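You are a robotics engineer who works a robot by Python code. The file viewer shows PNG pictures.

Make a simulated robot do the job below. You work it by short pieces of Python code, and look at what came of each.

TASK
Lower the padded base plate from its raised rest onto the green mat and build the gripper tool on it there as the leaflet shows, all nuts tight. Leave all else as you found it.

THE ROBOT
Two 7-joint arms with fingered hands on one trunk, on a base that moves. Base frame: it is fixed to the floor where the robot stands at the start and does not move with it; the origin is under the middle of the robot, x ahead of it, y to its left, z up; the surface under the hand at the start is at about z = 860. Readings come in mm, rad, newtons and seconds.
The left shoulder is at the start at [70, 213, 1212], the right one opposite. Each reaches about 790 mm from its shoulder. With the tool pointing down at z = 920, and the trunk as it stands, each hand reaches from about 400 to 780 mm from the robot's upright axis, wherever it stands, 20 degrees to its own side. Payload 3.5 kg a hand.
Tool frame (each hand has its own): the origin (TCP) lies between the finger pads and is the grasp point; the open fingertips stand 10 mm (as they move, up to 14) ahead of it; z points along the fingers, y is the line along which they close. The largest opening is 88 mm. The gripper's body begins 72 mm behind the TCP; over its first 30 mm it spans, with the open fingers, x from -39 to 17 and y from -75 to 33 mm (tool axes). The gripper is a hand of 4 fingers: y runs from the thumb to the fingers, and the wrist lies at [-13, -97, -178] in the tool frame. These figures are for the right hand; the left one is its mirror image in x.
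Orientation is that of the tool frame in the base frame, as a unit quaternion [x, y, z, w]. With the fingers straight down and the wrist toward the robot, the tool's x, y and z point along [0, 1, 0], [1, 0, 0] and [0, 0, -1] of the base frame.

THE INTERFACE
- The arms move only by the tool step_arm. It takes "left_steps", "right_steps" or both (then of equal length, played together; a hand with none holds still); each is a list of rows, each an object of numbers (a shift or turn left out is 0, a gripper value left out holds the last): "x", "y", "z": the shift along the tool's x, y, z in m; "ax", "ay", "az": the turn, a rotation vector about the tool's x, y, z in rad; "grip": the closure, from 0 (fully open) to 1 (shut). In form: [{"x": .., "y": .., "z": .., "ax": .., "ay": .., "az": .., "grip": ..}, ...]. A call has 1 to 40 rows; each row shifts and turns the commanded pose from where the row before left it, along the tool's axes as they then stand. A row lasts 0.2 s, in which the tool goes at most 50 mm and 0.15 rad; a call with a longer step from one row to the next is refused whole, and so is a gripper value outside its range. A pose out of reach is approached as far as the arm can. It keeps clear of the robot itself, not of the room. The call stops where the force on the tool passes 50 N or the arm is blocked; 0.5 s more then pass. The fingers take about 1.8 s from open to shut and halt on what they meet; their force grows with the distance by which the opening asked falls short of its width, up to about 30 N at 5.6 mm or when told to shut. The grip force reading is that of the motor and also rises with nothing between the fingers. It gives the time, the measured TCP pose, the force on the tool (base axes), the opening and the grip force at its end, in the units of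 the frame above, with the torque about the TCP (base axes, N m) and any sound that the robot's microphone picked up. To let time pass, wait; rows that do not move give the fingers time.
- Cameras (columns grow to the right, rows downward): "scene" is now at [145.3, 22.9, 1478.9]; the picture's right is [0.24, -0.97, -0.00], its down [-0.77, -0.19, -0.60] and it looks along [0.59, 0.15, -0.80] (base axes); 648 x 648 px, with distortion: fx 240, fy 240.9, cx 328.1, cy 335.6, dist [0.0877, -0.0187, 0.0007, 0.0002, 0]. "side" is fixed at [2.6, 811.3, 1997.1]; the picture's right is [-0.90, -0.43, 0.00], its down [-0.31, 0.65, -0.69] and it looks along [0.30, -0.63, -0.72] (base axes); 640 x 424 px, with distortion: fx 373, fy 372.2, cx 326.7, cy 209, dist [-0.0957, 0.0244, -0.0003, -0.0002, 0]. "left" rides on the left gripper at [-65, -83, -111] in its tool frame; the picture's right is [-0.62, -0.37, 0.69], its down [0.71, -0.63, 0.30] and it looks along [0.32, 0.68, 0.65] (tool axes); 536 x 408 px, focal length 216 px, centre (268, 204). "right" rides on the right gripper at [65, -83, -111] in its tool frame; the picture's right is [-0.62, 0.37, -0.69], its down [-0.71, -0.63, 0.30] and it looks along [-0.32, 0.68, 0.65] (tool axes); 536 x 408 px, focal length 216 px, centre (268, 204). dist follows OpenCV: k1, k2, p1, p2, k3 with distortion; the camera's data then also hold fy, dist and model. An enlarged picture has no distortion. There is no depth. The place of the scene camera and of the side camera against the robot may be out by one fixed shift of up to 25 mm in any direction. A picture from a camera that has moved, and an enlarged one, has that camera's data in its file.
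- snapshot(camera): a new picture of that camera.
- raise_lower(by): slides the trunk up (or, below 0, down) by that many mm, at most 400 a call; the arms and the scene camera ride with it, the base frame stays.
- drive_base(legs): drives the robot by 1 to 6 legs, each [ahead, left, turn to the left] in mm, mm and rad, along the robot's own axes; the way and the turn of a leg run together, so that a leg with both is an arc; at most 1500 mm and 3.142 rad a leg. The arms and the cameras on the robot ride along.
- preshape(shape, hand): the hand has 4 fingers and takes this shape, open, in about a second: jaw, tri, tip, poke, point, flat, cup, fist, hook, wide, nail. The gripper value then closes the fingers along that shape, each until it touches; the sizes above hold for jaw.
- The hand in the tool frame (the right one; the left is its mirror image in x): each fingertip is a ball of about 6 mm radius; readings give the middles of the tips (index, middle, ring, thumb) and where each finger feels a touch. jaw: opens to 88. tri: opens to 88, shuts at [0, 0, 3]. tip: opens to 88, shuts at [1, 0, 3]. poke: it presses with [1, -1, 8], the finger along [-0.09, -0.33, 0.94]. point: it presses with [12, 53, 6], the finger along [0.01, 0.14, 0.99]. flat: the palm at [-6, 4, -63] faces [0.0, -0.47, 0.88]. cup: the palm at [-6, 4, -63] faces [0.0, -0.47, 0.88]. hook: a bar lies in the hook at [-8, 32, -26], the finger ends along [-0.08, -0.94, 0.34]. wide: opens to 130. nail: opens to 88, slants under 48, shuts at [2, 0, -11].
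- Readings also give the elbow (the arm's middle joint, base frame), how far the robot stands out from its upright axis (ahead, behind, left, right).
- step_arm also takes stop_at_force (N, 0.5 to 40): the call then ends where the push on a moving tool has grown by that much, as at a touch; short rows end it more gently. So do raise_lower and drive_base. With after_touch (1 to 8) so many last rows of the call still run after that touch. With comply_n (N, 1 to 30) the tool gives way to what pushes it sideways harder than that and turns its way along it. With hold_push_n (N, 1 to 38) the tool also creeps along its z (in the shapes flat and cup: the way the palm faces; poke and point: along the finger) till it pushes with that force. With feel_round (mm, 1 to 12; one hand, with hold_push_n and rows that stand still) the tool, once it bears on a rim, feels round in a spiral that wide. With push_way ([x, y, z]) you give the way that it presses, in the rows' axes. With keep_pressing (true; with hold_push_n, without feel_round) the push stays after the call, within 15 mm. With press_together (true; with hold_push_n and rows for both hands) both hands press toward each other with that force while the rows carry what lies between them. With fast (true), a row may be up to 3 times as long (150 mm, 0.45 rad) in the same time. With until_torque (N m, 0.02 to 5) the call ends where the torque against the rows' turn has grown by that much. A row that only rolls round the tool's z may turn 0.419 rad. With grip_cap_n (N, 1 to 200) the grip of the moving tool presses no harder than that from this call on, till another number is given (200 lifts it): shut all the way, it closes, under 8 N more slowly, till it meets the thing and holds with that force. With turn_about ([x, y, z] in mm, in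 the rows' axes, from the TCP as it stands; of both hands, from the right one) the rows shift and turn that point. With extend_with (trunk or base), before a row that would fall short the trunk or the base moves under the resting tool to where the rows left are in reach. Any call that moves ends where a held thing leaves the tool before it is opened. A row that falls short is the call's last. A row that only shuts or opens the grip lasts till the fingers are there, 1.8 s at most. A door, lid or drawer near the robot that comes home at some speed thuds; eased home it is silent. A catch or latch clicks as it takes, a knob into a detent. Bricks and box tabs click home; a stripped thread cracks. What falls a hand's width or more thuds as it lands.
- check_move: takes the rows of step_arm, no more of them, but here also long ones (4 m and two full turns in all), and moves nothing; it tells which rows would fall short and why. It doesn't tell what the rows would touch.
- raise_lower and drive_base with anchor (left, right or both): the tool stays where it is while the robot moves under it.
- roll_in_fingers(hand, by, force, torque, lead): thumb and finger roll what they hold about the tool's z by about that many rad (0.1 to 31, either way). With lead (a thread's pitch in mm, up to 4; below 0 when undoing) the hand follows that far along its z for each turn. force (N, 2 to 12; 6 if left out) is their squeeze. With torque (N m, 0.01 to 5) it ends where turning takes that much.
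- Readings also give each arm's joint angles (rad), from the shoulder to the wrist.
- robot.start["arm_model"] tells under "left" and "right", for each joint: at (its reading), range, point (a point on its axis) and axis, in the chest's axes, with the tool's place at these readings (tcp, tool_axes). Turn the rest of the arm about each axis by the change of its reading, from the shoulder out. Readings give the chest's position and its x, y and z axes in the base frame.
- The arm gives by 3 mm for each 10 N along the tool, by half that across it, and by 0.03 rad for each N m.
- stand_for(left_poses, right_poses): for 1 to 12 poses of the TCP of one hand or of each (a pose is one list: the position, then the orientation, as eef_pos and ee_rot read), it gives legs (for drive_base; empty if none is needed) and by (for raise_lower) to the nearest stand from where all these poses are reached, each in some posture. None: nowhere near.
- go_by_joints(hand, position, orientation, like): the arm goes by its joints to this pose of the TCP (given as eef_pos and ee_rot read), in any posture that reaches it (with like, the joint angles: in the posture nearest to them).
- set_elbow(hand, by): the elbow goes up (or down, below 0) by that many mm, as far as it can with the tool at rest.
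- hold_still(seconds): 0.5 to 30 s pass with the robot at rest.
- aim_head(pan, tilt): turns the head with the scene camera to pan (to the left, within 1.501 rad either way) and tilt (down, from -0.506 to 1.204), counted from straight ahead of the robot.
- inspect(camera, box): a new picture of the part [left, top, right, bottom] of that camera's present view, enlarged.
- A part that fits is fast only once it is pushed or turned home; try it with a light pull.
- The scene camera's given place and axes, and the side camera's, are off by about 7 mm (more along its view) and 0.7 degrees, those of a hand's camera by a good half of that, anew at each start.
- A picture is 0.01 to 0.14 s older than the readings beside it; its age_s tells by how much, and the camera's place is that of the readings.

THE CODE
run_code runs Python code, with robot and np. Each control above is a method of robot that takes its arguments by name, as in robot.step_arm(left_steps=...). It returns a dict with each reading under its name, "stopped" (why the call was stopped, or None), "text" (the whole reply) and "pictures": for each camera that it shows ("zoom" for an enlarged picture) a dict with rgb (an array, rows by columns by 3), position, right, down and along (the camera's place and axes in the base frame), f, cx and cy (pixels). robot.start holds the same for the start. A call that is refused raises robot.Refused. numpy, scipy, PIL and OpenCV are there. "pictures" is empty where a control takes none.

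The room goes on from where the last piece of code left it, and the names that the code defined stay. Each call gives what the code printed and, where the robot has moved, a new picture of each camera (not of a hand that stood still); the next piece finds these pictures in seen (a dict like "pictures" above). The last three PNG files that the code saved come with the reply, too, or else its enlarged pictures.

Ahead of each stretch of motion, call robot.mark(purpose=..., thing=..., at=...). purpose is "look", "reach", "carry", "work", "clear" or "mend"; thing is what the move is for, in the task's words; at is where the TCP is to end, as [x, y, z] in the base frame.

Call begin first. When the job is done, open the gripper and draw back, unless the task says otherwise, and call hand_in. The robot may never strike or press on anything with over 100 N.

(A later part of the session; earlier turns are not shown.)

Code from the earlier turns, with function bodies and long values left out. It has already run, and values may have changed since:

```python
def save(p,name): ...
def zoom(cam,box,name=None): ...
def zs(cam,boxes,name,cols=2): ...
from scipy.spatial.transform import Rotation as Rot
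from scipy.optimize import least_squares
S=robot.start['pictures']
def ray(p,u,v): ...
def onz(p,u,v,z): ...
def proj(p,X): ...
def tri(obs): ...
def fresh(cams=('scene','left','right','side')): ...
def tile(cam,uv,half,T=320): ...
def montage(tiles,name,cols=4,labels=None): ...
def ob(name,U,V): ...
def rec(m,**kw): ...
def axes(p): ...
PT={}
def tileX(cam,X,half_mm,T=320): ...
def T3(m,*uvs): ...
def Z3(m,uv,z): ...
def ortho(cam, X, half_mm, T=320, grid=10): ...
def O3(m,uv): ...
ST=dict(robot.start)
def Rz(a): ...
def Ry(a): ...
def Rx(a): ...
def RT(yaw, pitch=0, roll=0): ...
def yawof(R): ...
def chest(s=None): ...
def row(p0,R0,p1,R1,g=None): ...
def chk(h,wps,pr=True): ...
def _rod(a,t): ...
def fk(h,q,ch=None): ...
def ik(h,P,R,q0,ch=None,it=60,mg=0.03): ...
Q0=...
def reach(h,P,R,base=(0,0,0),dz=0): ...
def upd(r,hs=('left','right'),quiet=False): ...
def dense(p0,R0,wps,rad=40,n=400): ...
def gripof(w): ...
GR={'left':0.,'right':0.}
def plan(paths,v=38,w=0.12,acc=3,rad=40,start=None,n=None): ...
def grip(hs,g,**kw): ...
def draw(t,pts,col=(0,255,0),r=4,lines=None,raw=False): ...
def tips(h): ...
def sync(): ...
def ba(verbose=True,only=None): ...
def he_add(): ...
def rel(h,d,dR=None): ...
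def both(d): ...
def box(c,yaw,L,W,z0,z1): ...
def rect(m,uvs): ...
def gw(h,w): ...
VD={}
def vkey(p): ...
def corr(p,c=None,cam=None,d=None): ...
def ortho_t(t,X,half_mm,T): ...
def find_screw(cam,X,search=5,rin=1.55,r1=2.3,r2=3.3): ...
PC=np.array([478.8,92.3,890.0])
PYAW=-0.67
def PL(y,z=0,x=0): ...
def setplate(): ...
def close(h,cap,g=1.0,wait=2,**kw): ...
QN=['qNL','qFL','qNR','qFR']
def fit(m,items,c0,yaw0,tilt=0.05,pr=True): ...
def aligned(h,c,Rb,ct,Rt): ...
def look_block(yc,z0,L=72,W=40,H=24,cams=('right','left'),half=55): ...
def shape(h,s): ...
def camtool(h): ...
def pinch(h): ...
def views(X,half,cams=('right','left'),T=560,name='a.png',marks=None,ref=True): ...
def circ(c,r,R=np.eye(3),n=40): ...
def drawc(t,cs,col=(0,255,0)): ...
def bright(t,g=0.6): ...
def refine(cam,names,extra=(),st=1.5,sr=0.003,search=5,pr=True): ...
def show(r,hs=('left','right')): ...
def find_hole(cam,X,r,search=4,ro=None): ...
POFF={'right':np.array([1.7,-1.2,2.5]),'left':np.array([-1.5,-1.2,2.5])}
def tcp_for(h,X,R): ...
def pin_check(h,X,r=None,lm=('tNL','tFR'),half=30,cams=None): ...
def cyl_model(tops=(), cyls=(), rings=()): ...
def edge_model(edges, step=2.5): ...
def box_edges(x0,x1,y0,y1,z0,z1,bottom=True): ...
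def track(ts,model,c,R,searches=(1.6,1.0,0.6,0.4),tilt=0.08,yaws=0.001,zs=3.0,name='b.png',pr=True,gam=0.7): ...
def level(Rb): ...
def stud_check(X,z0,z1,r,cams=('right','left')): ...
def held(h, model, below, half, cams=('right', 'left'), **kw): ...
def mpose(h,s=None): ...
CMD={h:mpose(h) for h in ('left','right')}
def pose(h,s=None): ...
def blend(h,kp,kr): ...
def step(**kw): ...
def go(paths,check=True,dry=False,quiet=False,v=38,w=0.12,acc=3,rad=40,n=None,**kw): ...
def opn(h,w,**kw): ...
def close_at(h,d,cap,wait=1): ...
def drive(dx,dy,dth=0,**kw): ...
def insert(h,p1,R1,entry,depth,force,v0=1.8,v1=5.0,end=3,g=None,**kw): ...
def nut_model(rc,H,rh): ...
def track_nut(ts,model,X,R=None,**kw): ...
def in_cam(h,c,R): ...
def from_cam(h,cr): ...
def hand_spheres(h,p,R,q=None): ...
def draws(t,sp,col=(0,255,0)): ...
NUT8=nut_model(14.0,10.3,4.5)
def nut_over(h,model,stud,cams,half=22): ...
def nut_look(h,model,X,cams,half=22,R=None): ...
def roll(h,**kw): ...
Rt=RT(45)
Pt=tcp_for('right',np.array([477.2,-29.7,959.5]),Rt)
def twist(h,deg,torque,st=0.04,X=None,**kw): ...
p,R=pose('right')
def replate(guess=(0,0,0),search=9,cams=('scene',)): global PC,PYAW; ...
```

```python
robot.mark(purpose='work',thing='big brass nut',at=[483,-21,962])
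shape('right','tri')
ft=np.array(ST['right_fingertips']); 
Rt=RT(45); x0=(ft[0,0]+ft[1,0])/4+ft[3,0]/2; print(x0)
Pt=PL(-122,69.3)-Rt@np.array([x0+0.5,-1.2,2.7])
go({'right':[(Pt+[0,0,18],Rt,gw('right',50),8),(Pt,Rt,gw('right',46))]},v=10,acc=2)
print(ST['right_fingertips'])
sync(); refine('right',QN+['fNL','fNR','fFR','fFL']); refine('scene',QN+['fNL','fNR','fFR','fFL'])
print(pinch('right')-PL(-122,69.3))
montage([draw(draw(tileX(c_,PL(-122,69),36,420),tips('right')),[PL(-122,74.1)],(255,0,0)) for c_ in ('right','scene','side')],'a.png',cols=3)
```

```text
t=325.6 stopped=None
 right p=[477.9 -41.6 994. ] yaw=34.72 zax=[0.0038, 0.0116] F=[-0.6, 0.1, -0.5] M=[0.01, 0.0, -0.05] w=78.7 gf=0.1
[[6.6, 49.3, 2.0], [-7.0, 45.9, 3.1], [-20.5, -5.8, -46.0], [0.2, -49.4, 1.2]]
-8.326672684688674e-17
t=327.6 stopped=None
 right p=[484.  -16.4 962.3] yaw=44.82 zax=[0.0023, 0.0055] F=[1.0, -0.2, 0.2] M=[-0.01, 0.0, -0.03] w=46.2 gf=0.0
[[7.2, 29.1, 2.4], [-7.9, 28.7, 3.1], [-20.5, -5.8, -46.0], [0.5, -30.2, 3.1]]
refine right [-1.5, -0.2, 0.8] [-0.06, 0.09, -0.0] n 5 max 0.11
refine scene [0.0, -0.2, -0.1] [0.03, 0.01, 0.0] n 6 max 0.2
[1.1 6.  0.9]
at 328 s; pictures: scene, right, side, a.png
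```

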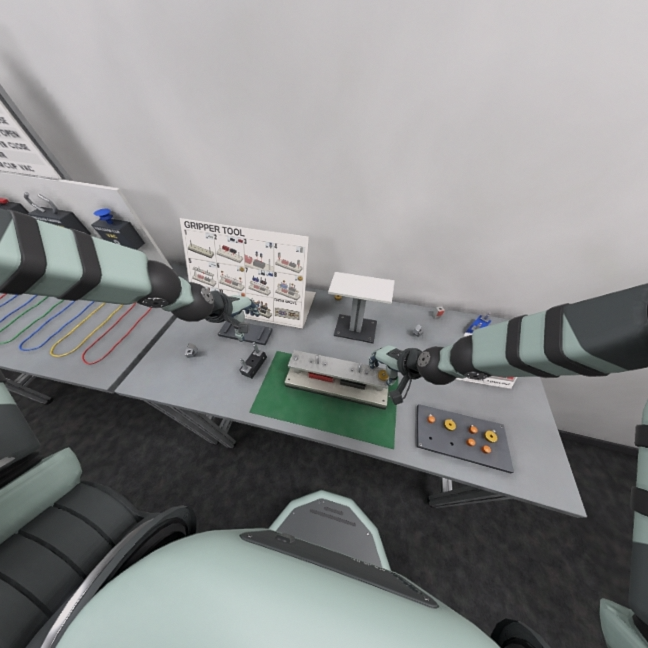

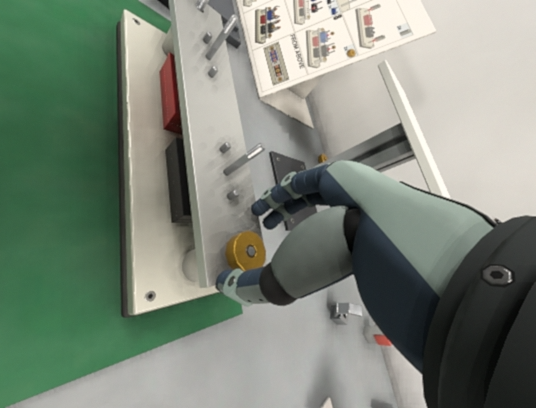

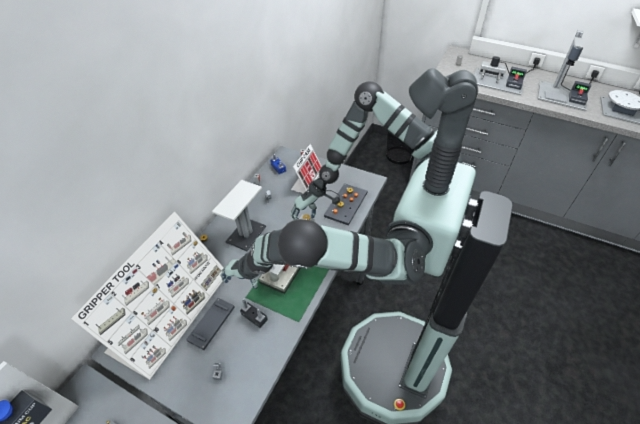

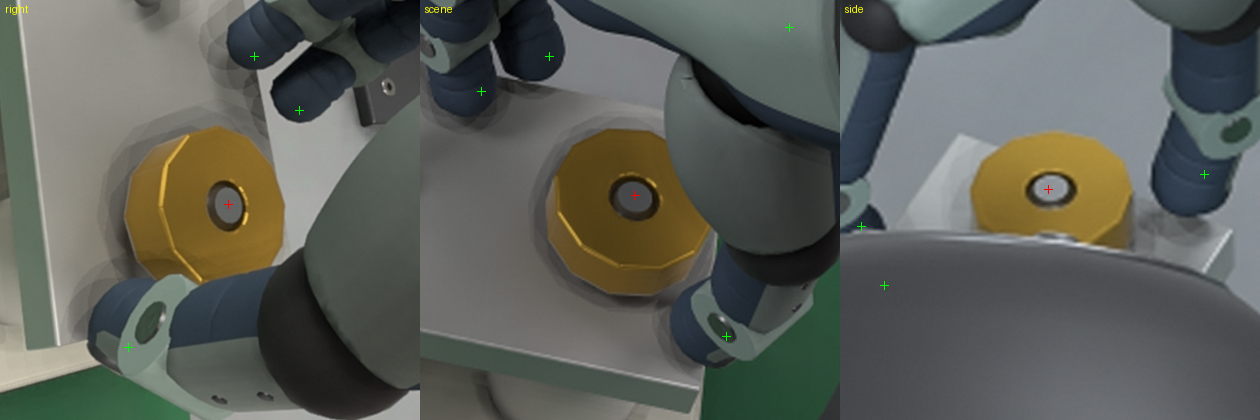

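```python
_blend=blend
def blend(h,kp,kr):
    p,R=CMD[h]; pm,Rm=mpose(h)
    if np.linalg.norm(pm-p)>2.5: kp=1
    if Rot.from_matrix(Rm@R.T).magnitude()>0.012: kr=max(kr,0.8)
    _blend(h,kp,kr)
blend('right',1,0.5)
go({'right':[rel('right',(-1.8,-5.0,-0.6))+(gw('right',38),)]},n=3,check=False,quiet=True)
r=upd(step(right_steps=[{'grip':1.0}]+[{'x':0}]*3,grip_cap_n=15),('right',))
print(ST['right_fingertips'])
```

```text
t=330.8 stopped=None
 right p=[482.2 -21.5 963.3] yaw=44.82 zax=[0.0038, 0.0092] F=[1.2, 0.4, -0.1] M=[0.01, 0.0, -0.02] w=18.7 gf=9.8
  [right_mean force] [0.79, -0.02, 0.24]
  [right_touch] [[7.4, 10.5, 4.0], [-5.1, 9.7, 2.3], None, [0.9, -14.8, 1.9]]
[[8.4, 13.7, 3.9], [-7.0, 14.1, 3.3], [-21.2, -5.6, -51.1], [0.1, -19.1, 2.1]]
at 331 s; pictures: scene, right, side
```

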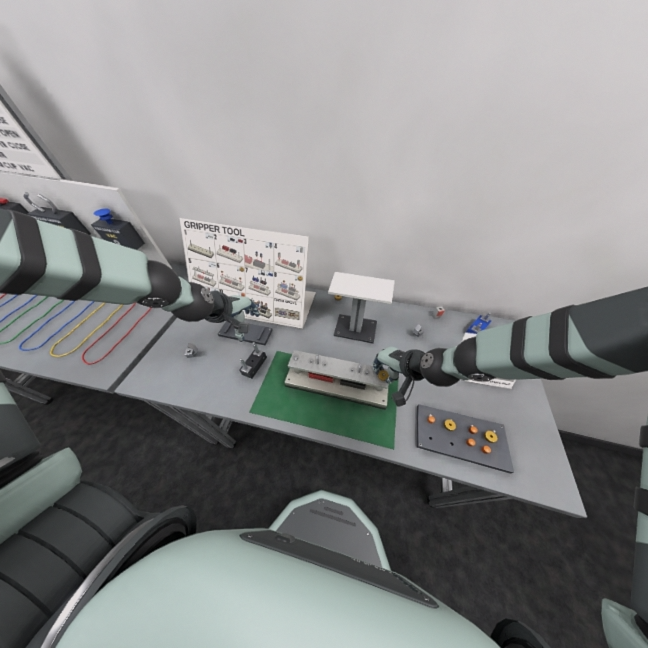

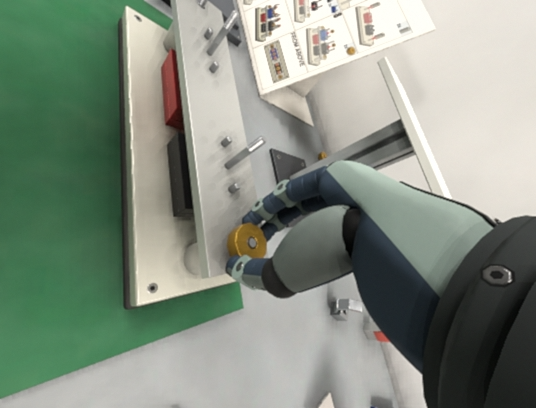

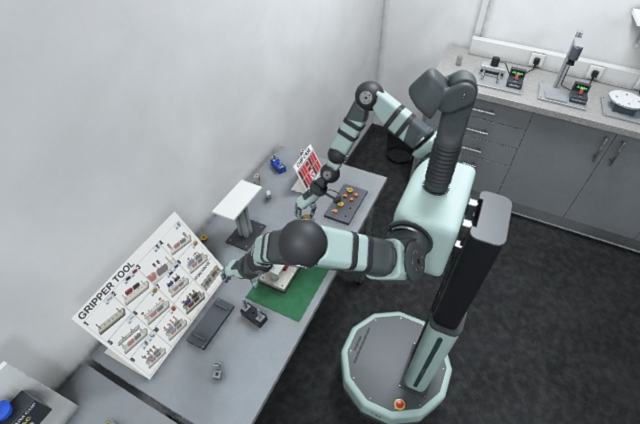

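```python
p,R=pose('right'); AX=p+R@np.array([0.8,-1.5,0])
r=twist('right',14,0.25,X=AX,stop_at_force=6)
print(ST['right_fingertips'])
c,Rn=nut_look('right',NUT8,PL(-122,74),('right','scene'))
```

```text
t=332.8 stopped=None
 right p=[482.1 -19.9 962.6] yaw=31.59 zax=[0.0066, 0.0078] F=[-0.8, 3.0, 0.5] M=[-0.01, 0.03, 0.12] w=18.1 gf=14.7
  [right_touch] [[5.3, 9.4, 2.8], [-6.3, 11.0, 3.2], None, [-1.2, -14.4, 3.5]]
turned 13.2
[[7.2, 13.2, 3.2], [-7.0, 14.1, 3.3], [-21.5, -3.8, -54.7], [0.0, -18.6, 2.3]]
track c [482.14, -20.82, 963.74] axis [0.05, -0.05] yaw 27.09 inl 140 / 157 med 0.11
pinch-nut top [-1.   2.3 -4.3]
at 333 s; pictures: scene, right, side, b.png
```

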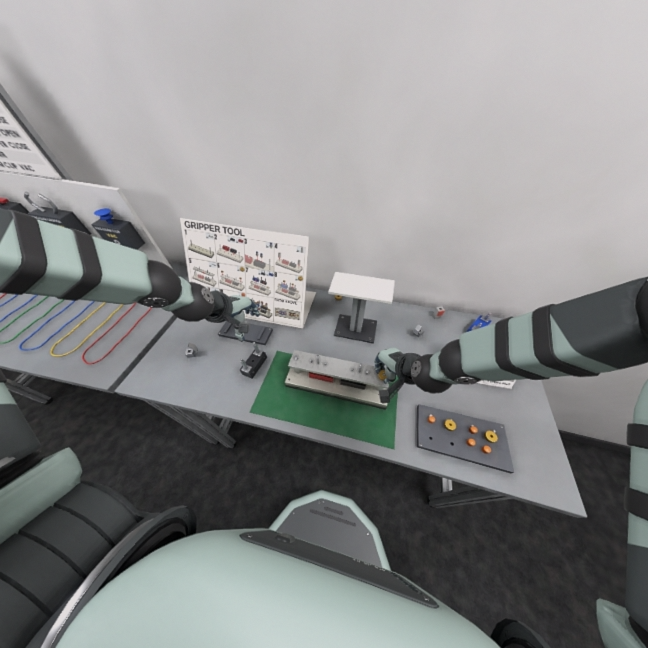

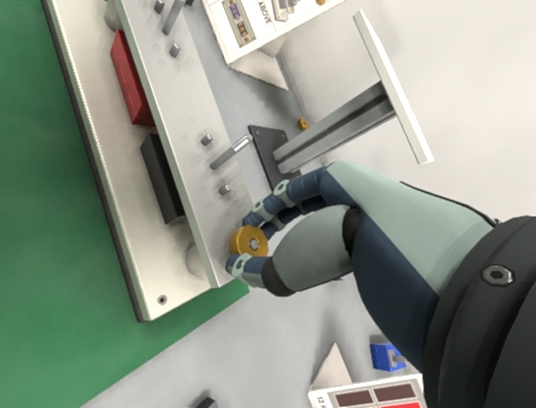

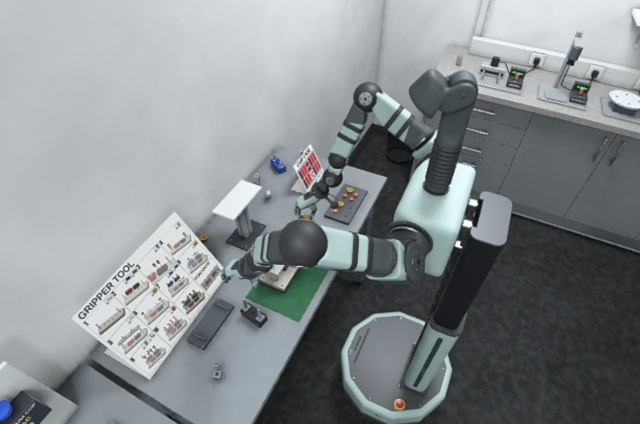

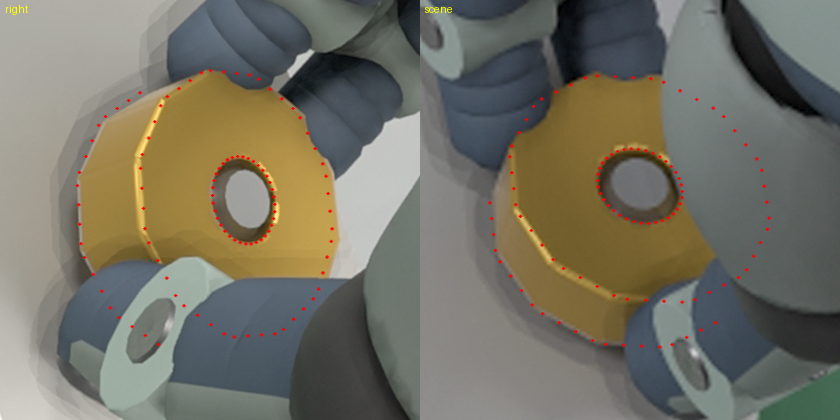

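```python
r=twist('right',14,0.14,X=AX,stop_at_force=4.5,grip_cap_n=22)
print(ST['right_fingertips'])
sync(); refine('scene',QN+['fNL','fNR','fFR','fFL']); refine('right',QN+['fNL','fNR','fFR','fFL'])
def nut_yaw(X,model,cams,half=22):
    ts=[tileX(c_,X-[0,0,6],half,420) for c_ in cams]
    return track_nut(ts,model,X,tilt=0.0005,zs=0.5)
c,Rn=nut_yaw(PL(-122,74),NUT8,('right','scene'))
```

```text
t=335.4 stopped=stopped in row 7 (right hand): the torque grew by the amount asked; the commanded pose is now the measured one
 right p=[481.4 -17.3 962.9] yaw=19.22 zax=[0.0081, 0.0114] F=[-0.9, 2.8, 0.6] M=[0.02, 0.03, 0.17] w=16.1 gf=21.9
  [right_touch] [[5.1, 8.4, 1.8], [-10.0, 12.2, 3.4], None, [-1.7, -13.1, 2.2]]
turned 12.4
[[6.6, 11.3, 3.2], [-10.3, 15.0, 3.0], [-21.5, -3.8, -54.7], [-2.3, -16.9, 2.9]]
refine scene [0.0, -0.1, -0.1] [0.02, 0.01, 0.0] n 6 max 0.22
refine right [-1.0, -0.7, -0.6] [-0.06, 0.08, -0.03] n 5 max 0.09
track c [481.98, -20.78, 963.75] axis [-0.0, -0.0001] yaw 22.12 inl 124 / 132 med 0.11
at 335 s; pictures: scene, right, side, b.png
```

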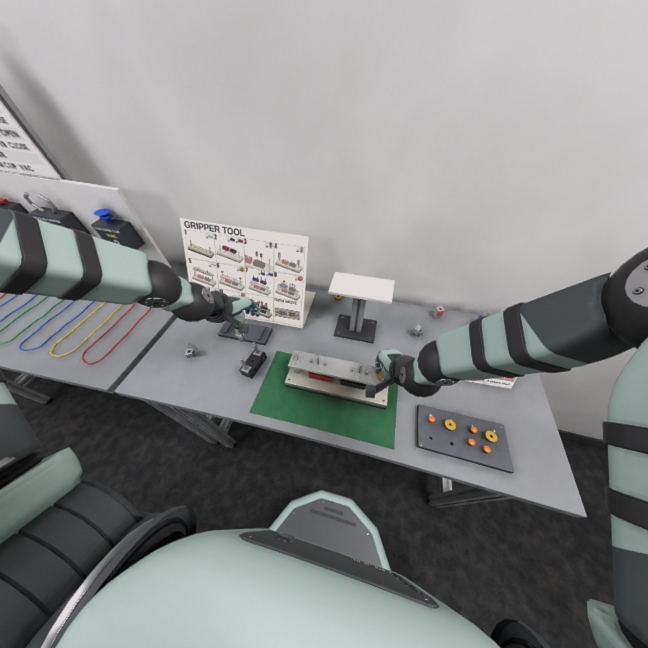

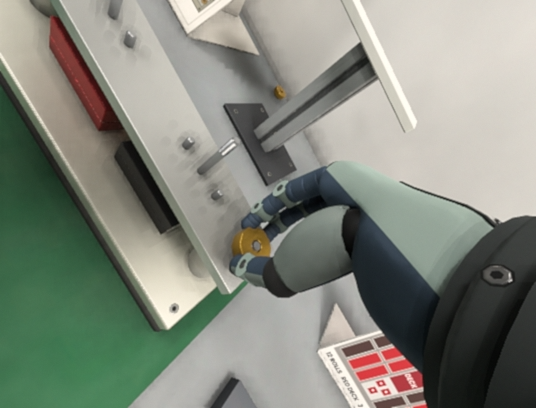

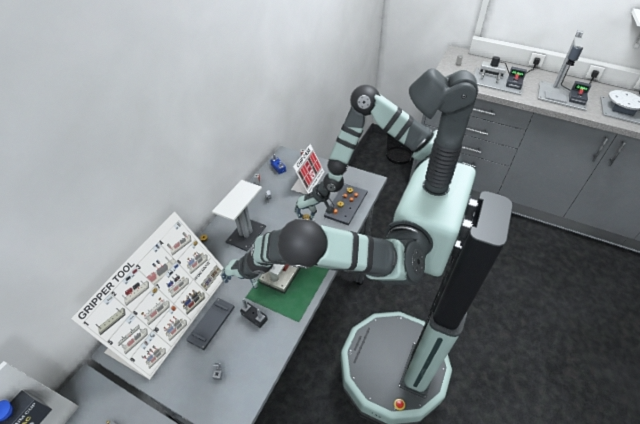

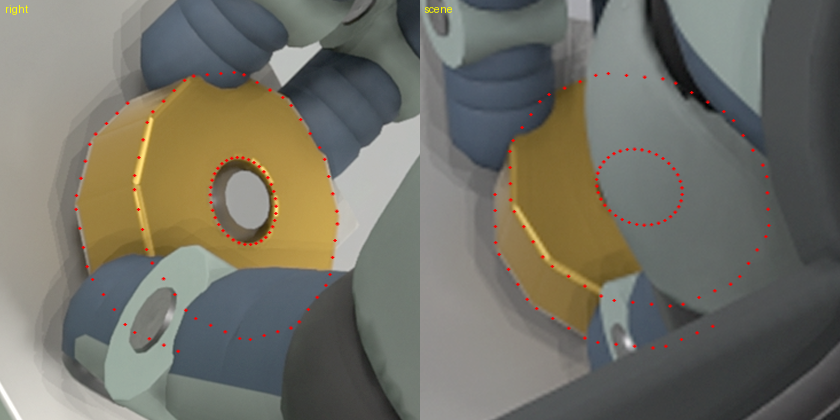

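```python
def hand_sph(h,gap=20):
    s=1 if h=='right' else -1
    L=[((-13,-97,-178),38),((-13,-72,-145),30),((-13,-50,-114),36),((-11,-25,-95),27),((-4,2,-78),19),((-20,2,-78),19),((69,-90,-118),20),((45,-72,-118),14),((70,-100,-140),8),((40,-85,-148),8),
       ((1,gap,3),6.5),((2,gap*0.7+10,-14),8),((4,gap*0.4+22,-36),9),((5,22,-62),11),((0,-gap,2),6.5),((0,-gap*0.8-10,-16),8),((0,-gap*0.4-24,-42),10),((-2,-42,-68),15),
       ((-8,-3,-41),8),((-21,-5,-46),8),((-9,22,-36),10),((-23,20,-40),10),((-23,22,-62),11)]
    return np.array([(x*s,y,z) for (x,y,z),r in L],float),np.array([r for _,r in L],float)
def dbox(P,lo,hi):
    d=np.maximum(np.array(lo)-P,P-np.array(hi)); return np.linalg.norm(np.maximum(d,0),axis=1)+np.minimum(d.max(1),0)
def dslab(P,A,B,y0,y1):
    A=np.array(A,float);B=np.array(B,float);u=(B-A)/np.linalg.norm(B-A); Q=P[:,[0,2]]-A
    L=np.stack([Q@u,Q@np.array([-u[1],u[0]]),P[:,1]],1); return dbox(L,(0,-2,y0),(np.linalg.norm(B-A),2,y1))
OBST={'resttop':lambda P:dbox(P,(652,-8,1051),(746,172,1062)),'post':lambda P:dbox(P,(679,60,860),(721,102,1055)),'foot':lambda P:dbox(P,(655,15,860),(748,148,869)),
 'leaflet':lambda P:dslab(P,(653,862),(804,1125),266,700),'wall':lambda P:886-P[:,0],'chip':lambda P:dslab(P,(582,861),(643,1004),-395,-216),
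 'chipfoot':lambda P:dbox(P,(582,-395,858),(690,-216,863)),
 'tool':lambda P:dbox(P,PL(-138,0,-30),PL(138,105,30)),'plate':lambda P:dbox(P,PL(-151,-30,-53),PL(151,0,53))}
def clear(h,P,R,q=None,ch=None,gap=20,table=True):
    L,r=hand_sph(h,gap); W=P+L@R.T
    if q is not None:
        pts=fk(h,q,ch)[2]; ex=[pts[4]+(pts[3]-pts[4])*t for t in np.linspace(0,1,6)]; W=np.vstack([W,ex]); r=np.concatenate([r,[40,40,42,45,48,52]])
    out={k:(f(W)-r) for k,f in OBST.items()}
    out={k:(round(float(v.min())),int(v.argmin())) for k,v in out.items()}
    if table: z=(W[:,2]-r-860.7); z[[10,14]]=99; out['table']=(round(float(z.min())),int(z.argmin()))
    return {k:v for k,v in out.items() if v[0]<45}
NB=np.array([836.2,174.5,868.8])
def RP(psi,th,side):
    # tool z heads psi, th from the vertical; the fingers close along a level line
    z=Rz(psi)@np.array([np.sin(np.radians(th)),0,-np.cos(np.radians(th))]); y=side*(Rz(psi)@np.array([0,1,0.])); return np.stack([np.cross(y,z),y,z],1)
ch=(np.array([176,0,1180.]),np.eye(3))
for name,R in [('v%d'%y,RT(y)) for y in (-16,-19,-22)]+[('p%d,%d'%(ps,th),RP(ps,th,1)) for th in (40,50) for ps in (-38,-44,-50)]:
    q,e,a=ik('left',NB,R,Q0['left'][0],ch); print(name,round(e),np.round(q,2).tolist(),clear('left',NB,R,q,ch))
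sc=corr(S['scene'],cam='scene') if S['scene'].get('cam') else None
for uv in [(425,501),(436,478),(507,487),(223,443),(212,422),(130,392)]: print(uv,onz(sc,*uv,0))
montage([tileX('side',(80,40,1150),330,640),tileX('side',(330,-100,400),450,640)],'a.png',cols=2)
```

```text
v-16 0 [1.83, -0.21, -0.48, 1.13, -0.53, 0.01, 0.17] {'resttop': (4, 0), 'post': (12, 6), 'leaflet': (15, 0), 'wall': (11, 22), 'table': (14, 11)}
v-19 0 [1.82, -0.19, -0.48, 1.11, -0.57, 0.01, 0.12] {'resttop': (9, 0), 'post': (17, 6), 'leaflet': (10, 0), 'wall': (11, 22), 'table': (14, 11)}
v-22 0 [1.81, -0.17, -0.49, 1.08, -0.61, -0.01, 0.07] {'resttop': (13, 0), 'post': (23, 6), 'leaflet': (5, 0), 'wall': (10, 22), 'table': (14, 11)}
p-38,40 0 [1.9, -0.17, -0.01, 1.47, 0.27, 0.42, 1.33] {'resttop': (-35, 23), 'post': (22, 8), 'wall': (29, 10), 'table': (12, 11)}
p-44,40 0 [1.91, -0.13, -0.05, 1.48, 0.12, 0.46, 1.2] {'resttop': (-31, 23), 'post': (23, 6), 'leaflet': (41, 2), 'wall': (27, 10), 'table': (12, 11)}
p-50,40 0 [1.9, -0.09, -0.09, 1.47, -0.04, 0.47, 1.05] {'resttop': (-8, 23), 'post': (25, 6), 'leaflet': (29, 1), 'wall': (26, 10), 'table': (12, 11)}
p-38,50 0 [1.86, -0.02, 0.11, 1.5, 0.25, 0.67, 1.26] {'resttop': (-22, 23), 'post': (18, 6), 'foot': (39, 17), 'leaflet': (42, 2), 'wall': (29, 10), 'table': (6, 21)}
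p-44,50 0 [1.86, 0.0, 0.04, 1.5, 0.04, 0.67, 1.11] {'resttop': (-4, 23), 'post': (24, 6), 'foot': (42, 17), 'leaflet': (30, 1), 'wall': (27, 10), 'table': (6, 21)}
p-50,50 0 [1.85, 0.03, -0.03, 1.48, -0.16, 0.65, 0.95] {'resttop': (22, 23), 'post': (33, 6), 'leaflet': (16, 1), 'wall': (26, 10), 'table': (6, 21)}
(425, 501) [ 355.8 -430.2    0. ]
(436, 478) [ 468.6 -487.2    0. ]
(507, 487) [ 521.9 -822.5   -0. ]
(223, 443) [359.3 673.6   0. ]
(212, 422) [449.8 794.7   0. ]
(130, 392) [ 512.5 1383.6    0. ]
at 335 s; pictures: a.png
```

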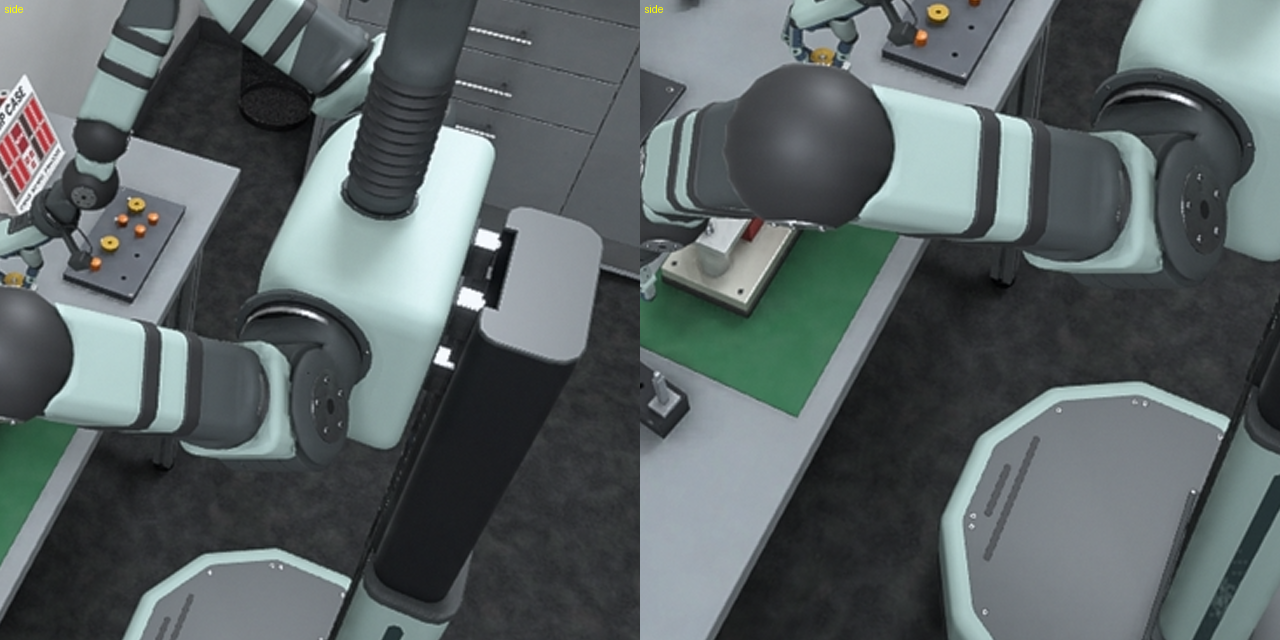

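```python
BLUE=np.array([790.2,-321.7,890.5])
def pathcheck(h,start,wps,ch,q0,gap=20,rad=40,v=15,pr=True):
    rows,poses=plan({h:wps},v=v,start={h:start},rad=rad); q=np.array(q0); worst={}; emax=0
    for P,R in poses[h]:
        q,e,a=ik(h,P,R,q,ch); emax=max(emax,e)
        for k,vv in clear(h,P,R,q,ch,gap).items():
            if k not in worst or vv[0]<worst[k][0]: worst[k]=vv+(P.round().tolist(),)
    if pr: print(h,'ikerr',round(emax,1),np.round(q,2).tolist(),worst)
    return q
ch=(np.array([205,-10,1267.]),np.eye(3))
RB=RT(-20,3)
PB=tcp_for('left',NB,RB)
wl=[((625,PB[1]+8,905),RB,None,40),((700,PB[1],888),RB,None,30),((PB[0],PB[1],887),RB,None,6),(PB,RB)]
for q0 in (ST['left_joint angles'],Q0['left'][0],Q0['left'][1],[2.5,0.0,-0.3,2.0,-0.4,0.3,0]):
    q,_,_=ik('left',np.array([600,260,1010.]),RB,q0,ch); pathcheck('left',(np.array([600,260,1010.]),RB),wl,ch,q,gap=22)
q,_,_=ik('right',np.array([790,-322,1050.]),RT(58.7),ST['right_joint angles'],ch)
pathcheck('right',(np.array([790,-322,1050.]),RT(58.7)),[((790,-322,883),RT(58.7))],ch,q,gap=35)
def P7(p,R): return list(map(float,p))+list(map(float,Rot.from_matrix(R).as_quat()))
print(robot.stand_for(left_poses=[P7(PB,RB),P7((625,185,905),RB),P7((600,260,1010),RB)],right_poses=[P7((790,-322,883),RT(58.7)),P7((790,-322,1050),RT(58.7))])['text'])
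```

```text
left ikerr 0.1 [1.65, 0.34, 0.47, 1.18, 0.02, 0.07, -0.79] {'resttop': (12, 9, [756.0, 176.0, 888.0]), 'tool': (8, 6, [641.0, 184.0, 905.0]), 'foot': (19, 10, [726.0, 176.0, 888.0]), 'table': (17, 15, [838.0, 176.0, 871.0]), 'leaflet': (5, 0, [838.0, 176.0, 871.0]), 'post': (22, 6, [785.0, 176.0, 887.0]), 'wall': (12, 22, [838.0, 176.0, 881.0])}
left ikerr 0.1 [1.66, -0.13, -0.4, 1.14, -0.49, 0.21, -0.03] {'resttop': (12, 9, [756.0, 176.0, 888.0]), 'tool': (8, 6, [641.0, 184.0, 905.0]), 'foot': (19, 10, [726.0, 176.0, 888.0]), 'table': (17, 15, [838.0, 176.0, 871.0]), 'leaflet': (5, 0, [838.0, 176.0, 871.0]), 'post': (22, 6, [785.0, 176.0, 887.0]), 'wall': (12, 22, [838.0, 176.0, 881.0])}
left ikerr 0.1 [1.63, -0.2, -0.57, 1.13, -0.56, 0.27, 0.11] {'resttop': (12, 9, [756.0, 176.0, 888.0]), 'tool': (8, 6, [641.0, 184.0, 905.0]), 'foot': (19, 10, [726.0, 176.0, 888.0]), 'table': (17, 15, [838.0, 176.0, 871.0]), 'leaflet': (5, 0, [838.0, 176.0, 871.0]), 'post': (22, 6, [785.0, 176.0, 887.0]), 'wall': (12, 22, [838.0, 176.0, 881.0])}
left ikerr 0.1 [1.7, 0.05, -0.07, 1.17, -0.31, 0.12, -0.32] {'resttop': (12, 9, [756.0, 176.0, 888.0]), 'tool': (8, 6, [641.0, 184.0, 905.0]), 'foot': (19, 10, [726.0, 176.0, 888.0]), 'table': (17, 15, [838.0, 176.0, 871.0]), 'leaflet': (5, 0, [838.0, 176.0, 871.0]), 'post': (22, 6, [785.0, 176.0, 887.0]), 'wall': (12, 22, [838.0, 176.0, 881.0])}
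right ikerr 0.1 [1.57, 0.56, 0.27, 0.85, -0.49, -0.67, -1.26] {'chip': (19, 6, [790.0, -322.0, 885.0]), 'table': (28, 11, [790.0, -322.0, 883.0])}
legs: [[225.0, -150.0, 0.0]]
by: -100.0
at 335 s; pictures: scene, side
```

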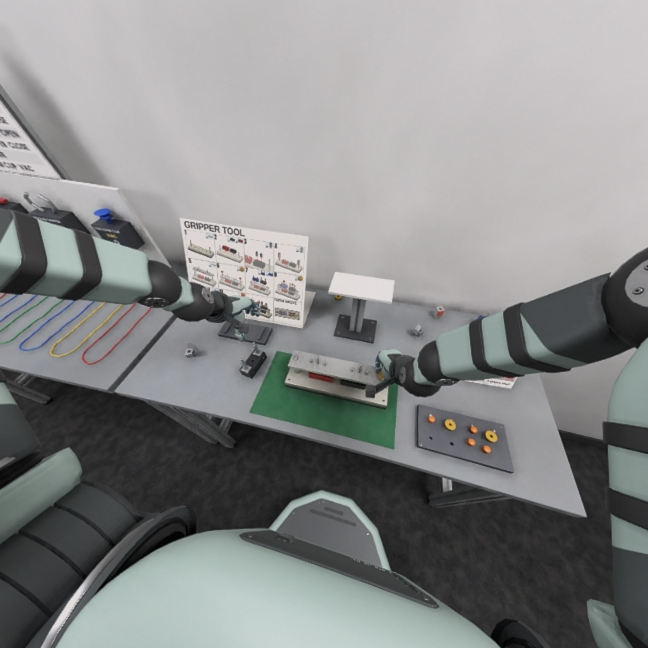

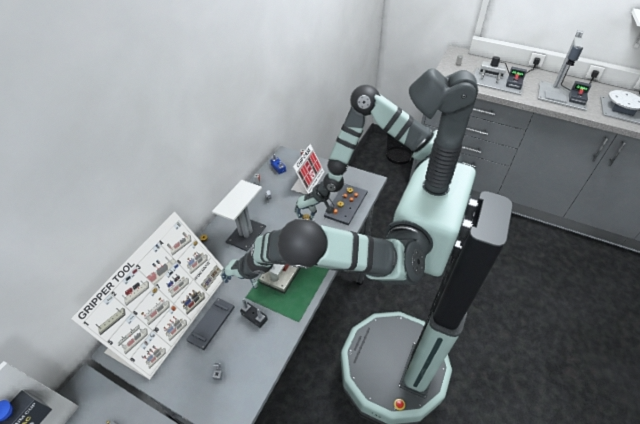

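```python
DV=np.array([208.,-60,0]); RB=RT(-18.3,3); PB=tcp_for('left',NB,RB)
r=chk('left',[(np.array(p,float)-DV,RB) for p in [(615,262,1010),(630,185,905),(700,PB[1],888),(PB[0],PB[1],887),PB]])
r=chk('right',[((480,-25,1010),RT(30))]+[(np.array(p,float)-DV,RT(58.7)) for p in [(790,-322,1045),(790,-322,960),(790,-322,883)]])
print(clear('left',PB,RB,gap=22),clear('left',PB+[0,0,16],RB,gap=22))
```

```text
left every row is in reach
left fingertips at the last pose, as now bent (base frame): [[669.0, 218.0, 871.0], [674.0, 231.0, 871.0], [679.0, 244.0, 874.0], [590.0, 249.0, 868.0]]
right every row is in reach
right fingertips at the last pose, as now bent (base frame): [[581.0, -251.0, 879.0], [598.0, -257.0, 879.0], [597.0, -279.0, 937.0], [574.0, -280.0, 880.0]]
{'resttop': (12, 0), 'post': (18, 6), 'leaflet': (8, 0), 'wall': (12, 22), 'table': (17, 15)} {'resttop': (11, 0), 'post': (18, 6), 'leaflet': (11, 0), 'wall': (12, 22), 'table': (33, 15)}
at 335 s; pictures: scene, side
```

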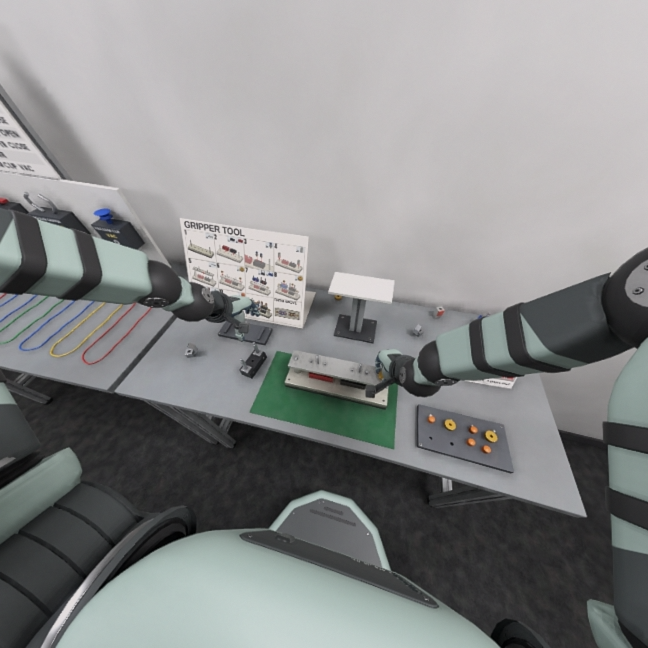

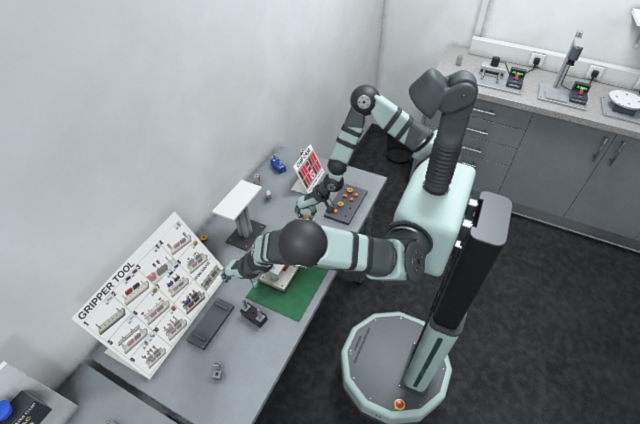

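```python
robot.mark(purpose='clear',thing='big brass nut',at=[481,-17,1010])
opn('right',50); blend('right',1,0.5)
robot.mark(purpose='reach',thing='big brass nut and blue gripper body',at=PB.tolist())
p,R=pose('right')
go({'right':[(p+[0,0,60],R,None,30),(np.array([790,-322,1045])-DV,RT(58.7))],'left':[(np.array([615,262,1010])-DV,RB)]},v=38)
shape('left','tip'); shape('right','jaw')
drive(*DV[:2])
sync(); refine('scene',QN+['fNL','fNR','fFR','fFL','tNL','tFR'],st=3); refine('left',['fNL','fFL','fNR','qFL']); refine('right',['fNR','fFR'])
montage([ortho('scene',NB+[0,0,5],22,420),ortho('left',NB+[0,0,5],22,420),ortho('scene',BLUE,60,420),ortho('right',BLUE,60,420),tileX('scene',(740,220,1050),90,420),tileX('left',(740,220,1050),90,420)],'a.png',cols=3)
```

```text
t=340.5 stopped=None
 right p=[ 582.5 -261.3 1043.9] yaw=58.68 zax=[-0.0039, 0.0011] F=[0.7, 0.0, 0.0] M=[0.01, -0.03, 0.0] w=48.5 gf=0.1
 left p=[ 406.8  322.  1009.6] yaw=-18.08 zax=[0.055, -0.0145] F=[-0.4, -0.2, -0.2] M=[0.0, -0.01, 0.0] w=72.5 gf=0.1
t=341.4 stopped=None
 left p=[ 407.   322.1 1009.6] yaw=-18.08 zax=[0.0538, -0.0128] F=[0.4, 0.2, 0.2] M=[0.03, -0.02, -0.03] w=86.1 gf=0.2
[[0.0, 47.8, 1.6], [6.9, -2.9, -37.8], [21.6, -5.9, -42.8], [0.8, -49.6, 0.8]]
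t=342.3 stopped=None
 right p=[ 582.5 -261.  1043.5] yaw=58.68 zax=[-0.0058, 0.0016] F=[0.3, 0.5, -0.8] M=[0.03, 0.05, -0.03] w=87.5 gf=0.0
[[4.8, 48.5, 3.4], [-9.0, 50.1, 3.9], [-22.4, 44.2, 1.9], [-0.2, -49.9, 1.0]]
t=344.8 stopped=None
 left p=[ 615.7  261.5 1009.4] yaw=-18.07 zax=[0.0501, -0.018] F=[0.1, -0.3, -0.9] M=[0.04, -0.01, 0.03] w=86.1 gf=0.0
 right p=[ 789.9 -320.9 1042.9] yaw=58.68 zax=[0.0, 0.0] F=[-0.5, 0.5, -0.4] M=[0.0, -0.02, -0.02] w=82.9 gf=0.1
base [213.1, -22.5, 0.003] trunk [-831.0, 9.0]
refine scene [0.1, 0.1, 0.5] [-0.04, -0.0, 0.0] n 8 max 0.26
refine left [2.2, -0.2, 0.1] [-0.12, 0.05, -0.16] n 4 max 0.18
refine right [0.1, -3.4, 1.7] [-0.02, 0.07, -0.08] n 2 max 0.16
at 345 s; pictures: scene, right, left, side, a.png
```

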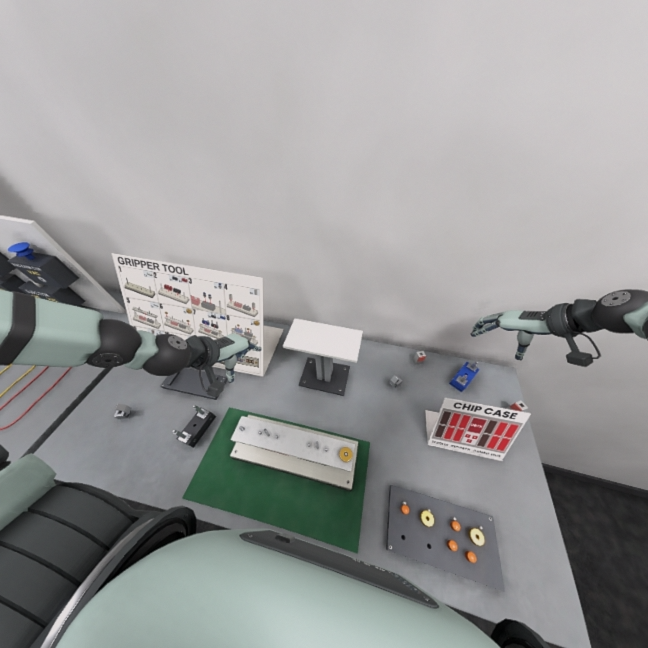

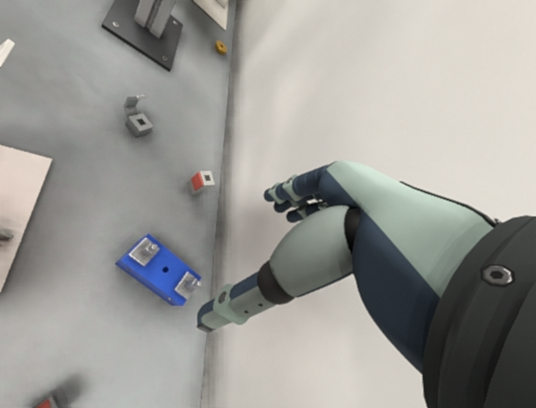

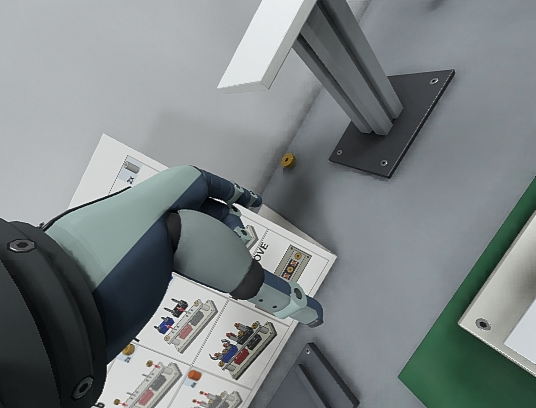

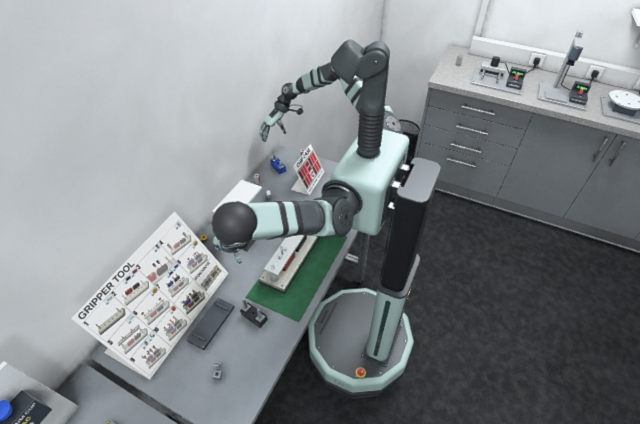

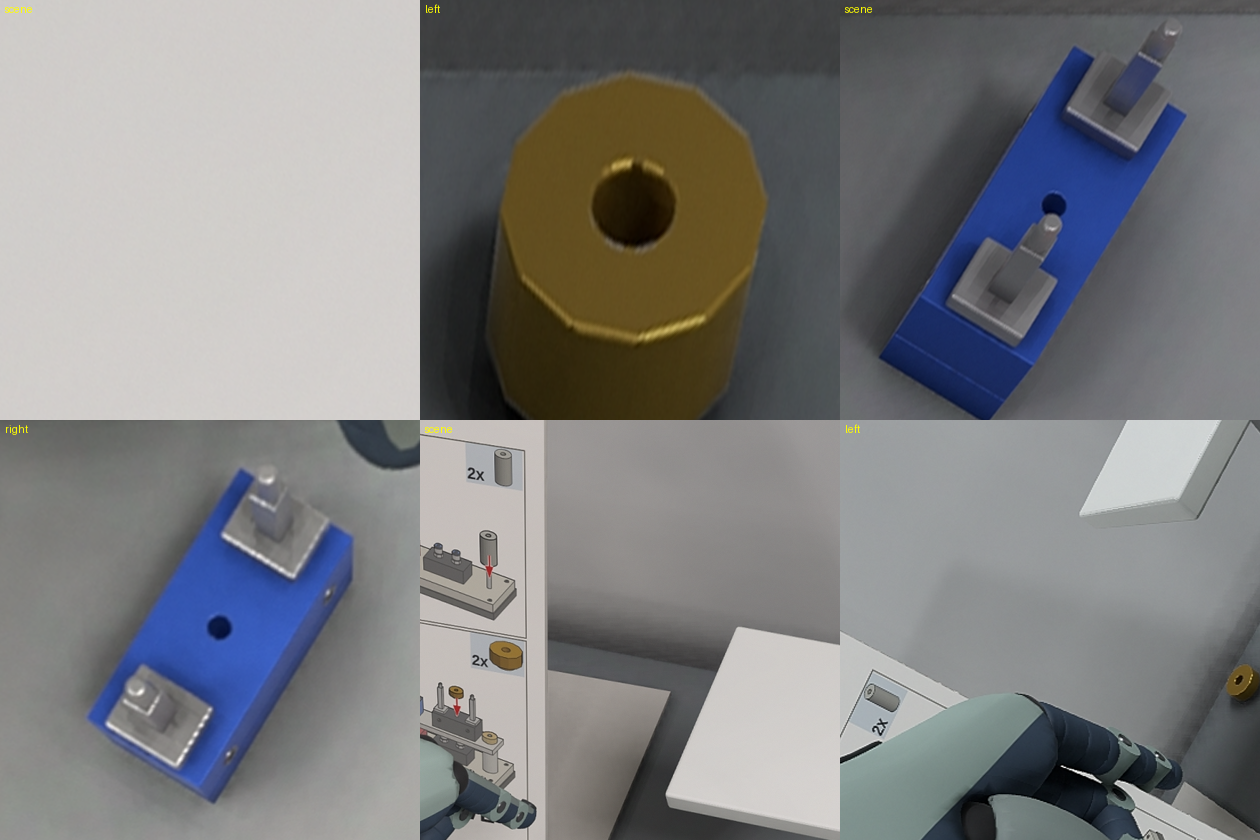

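```python
m='a.png'
print('rest FL',T3(m,(737,627),(1079,514)),'NL',T3(m,(666,796),(1180,500)),T3(m,(669,807),(1197,519)))
for uv in [(545,425),(547,600),(548,830)]:
    t,u,v=ob(m,*uv); o,d=ray(corr(t),u,v); n=np.array([-0.864,0,0.504]); print('leaflet edge',o+d*((np.array([803.5,268,1124.7])-o)@n)/(d@n))
NBt=O3(m,(633.5,207)); print(NBt)
bl=rect(m,[(1074,46),(1187,114),(1034,365),(921,296)]); print(bl,O3(m,(1054,204)),O3(m,(219,627.5)))
```

```text
rest FL (array([ 743.6,  171. , 1060.7]), [0.2, 0.2]) NL (array([ 655.1,  171. , 1059. ]), [0.4, 0.4]) (array([ 655.4,  171.3, 1051.2]), [0.1, 0.1])
leaflet edge [ 794.6  268.5 1109.4]
leaflet edge [ 754.9  266.7 1041.4]
leaflet edge [696.3 264.9 941. ]
[836.5 174.1 873.8]
(array([ 791.6, -322.8,  890.5]), np.float64(37.75457804379899), np.float64(83.86541696829099), np.float64(-31.2240210992483), np.float64(-31.415685823561287)) [ 791.9 -322.8  890.5] [ 790.9 -324.3  890.5]
at 345 s; pictures: none, as the robot has not moved
```

```python
BLUE=np.array([791.4,-323.3,890.5]); NB=np.array([836.4,174.3,868.8]); PB=tcp_for('left',NB,RB)
Rg=RT(58.7); Pg=BLUE+[0,0,-7.5]+Rg@np.array([4,1.5,0])
go({'left':[((640,PB[1]+8,915),RB,gw('left',50),40),((705,PB[1],889),RB,gw('left',44),30),((790,PB[1],888),RB)],
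    'right':[(Pg+[0,0,70],Rg,gw('right',60),20),(Pg,Rg)]},v=24)
sync(); refine('scene',QN+['fNL','fNR','fFR','fFL','tNL','tFR'],st=3); refine('left',['fNL','fFL','fFR','fNR'])
p,R=mpose('left'); L,r_=hand_sph('left',22)
sp=[(p+R@L[i],r_[i]) for i in (0,2,6)]
print(clear('left',p,R,np.array(ST['left_joint angles']),chest(),gap=22)); print(ST['left_fingertips'])
ts=[draws(tileX(c_,(720,215,1040),110,420),sp) for c_ in ('scene','side')]+[draw(tileX('left',(p+NB)/2,50,420),tips('left')[[0,3]])]
ts+=[draw(tileX(c_,BLUE,60,420),tips('right')) for c_ in ('right','scene','side')]
montage(ts,'a.png',cols=3)
```

```text
t=348.1 stopped=None
 left p=[788.8 172.4 889.7] yaw=-18.64 zax=[0.0489, -0.0166] F=[0.1, 0.8, 0.5] M=[-0.02, 0.02, -0.02] w=42.7 gf=0.2
 right p=[ 788.2 -320.3  885.2] yaw=58.42 zax=[0.0005, 0.0019] F=[-0.3, 0.0, 0.0] M=[-0.02, 0.04, 0.02] w=60.7 gf=0.0
refine scene [-0.0, 0.0, 0.5] [-0.03, -0.01, 0.01] n 8 max 0.25
refine left [1.9, -0.5, 0.7] [-0.01, -0.06, -0.0] n 1 max 0.02
{'resttop': (9, 0), 'post': (16, 6), 'foot': (35, 14), 'leaflet': (28, 2), 'table': (36, 15)}
[[0.4, 28.7, 3.4], [7.3, -3.2, -39.9], [21.0, -6.1, -46.0], [1.0, -26.8, 2.3]]
at 348 s; pictures: scene, right, left, side, a.png
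```

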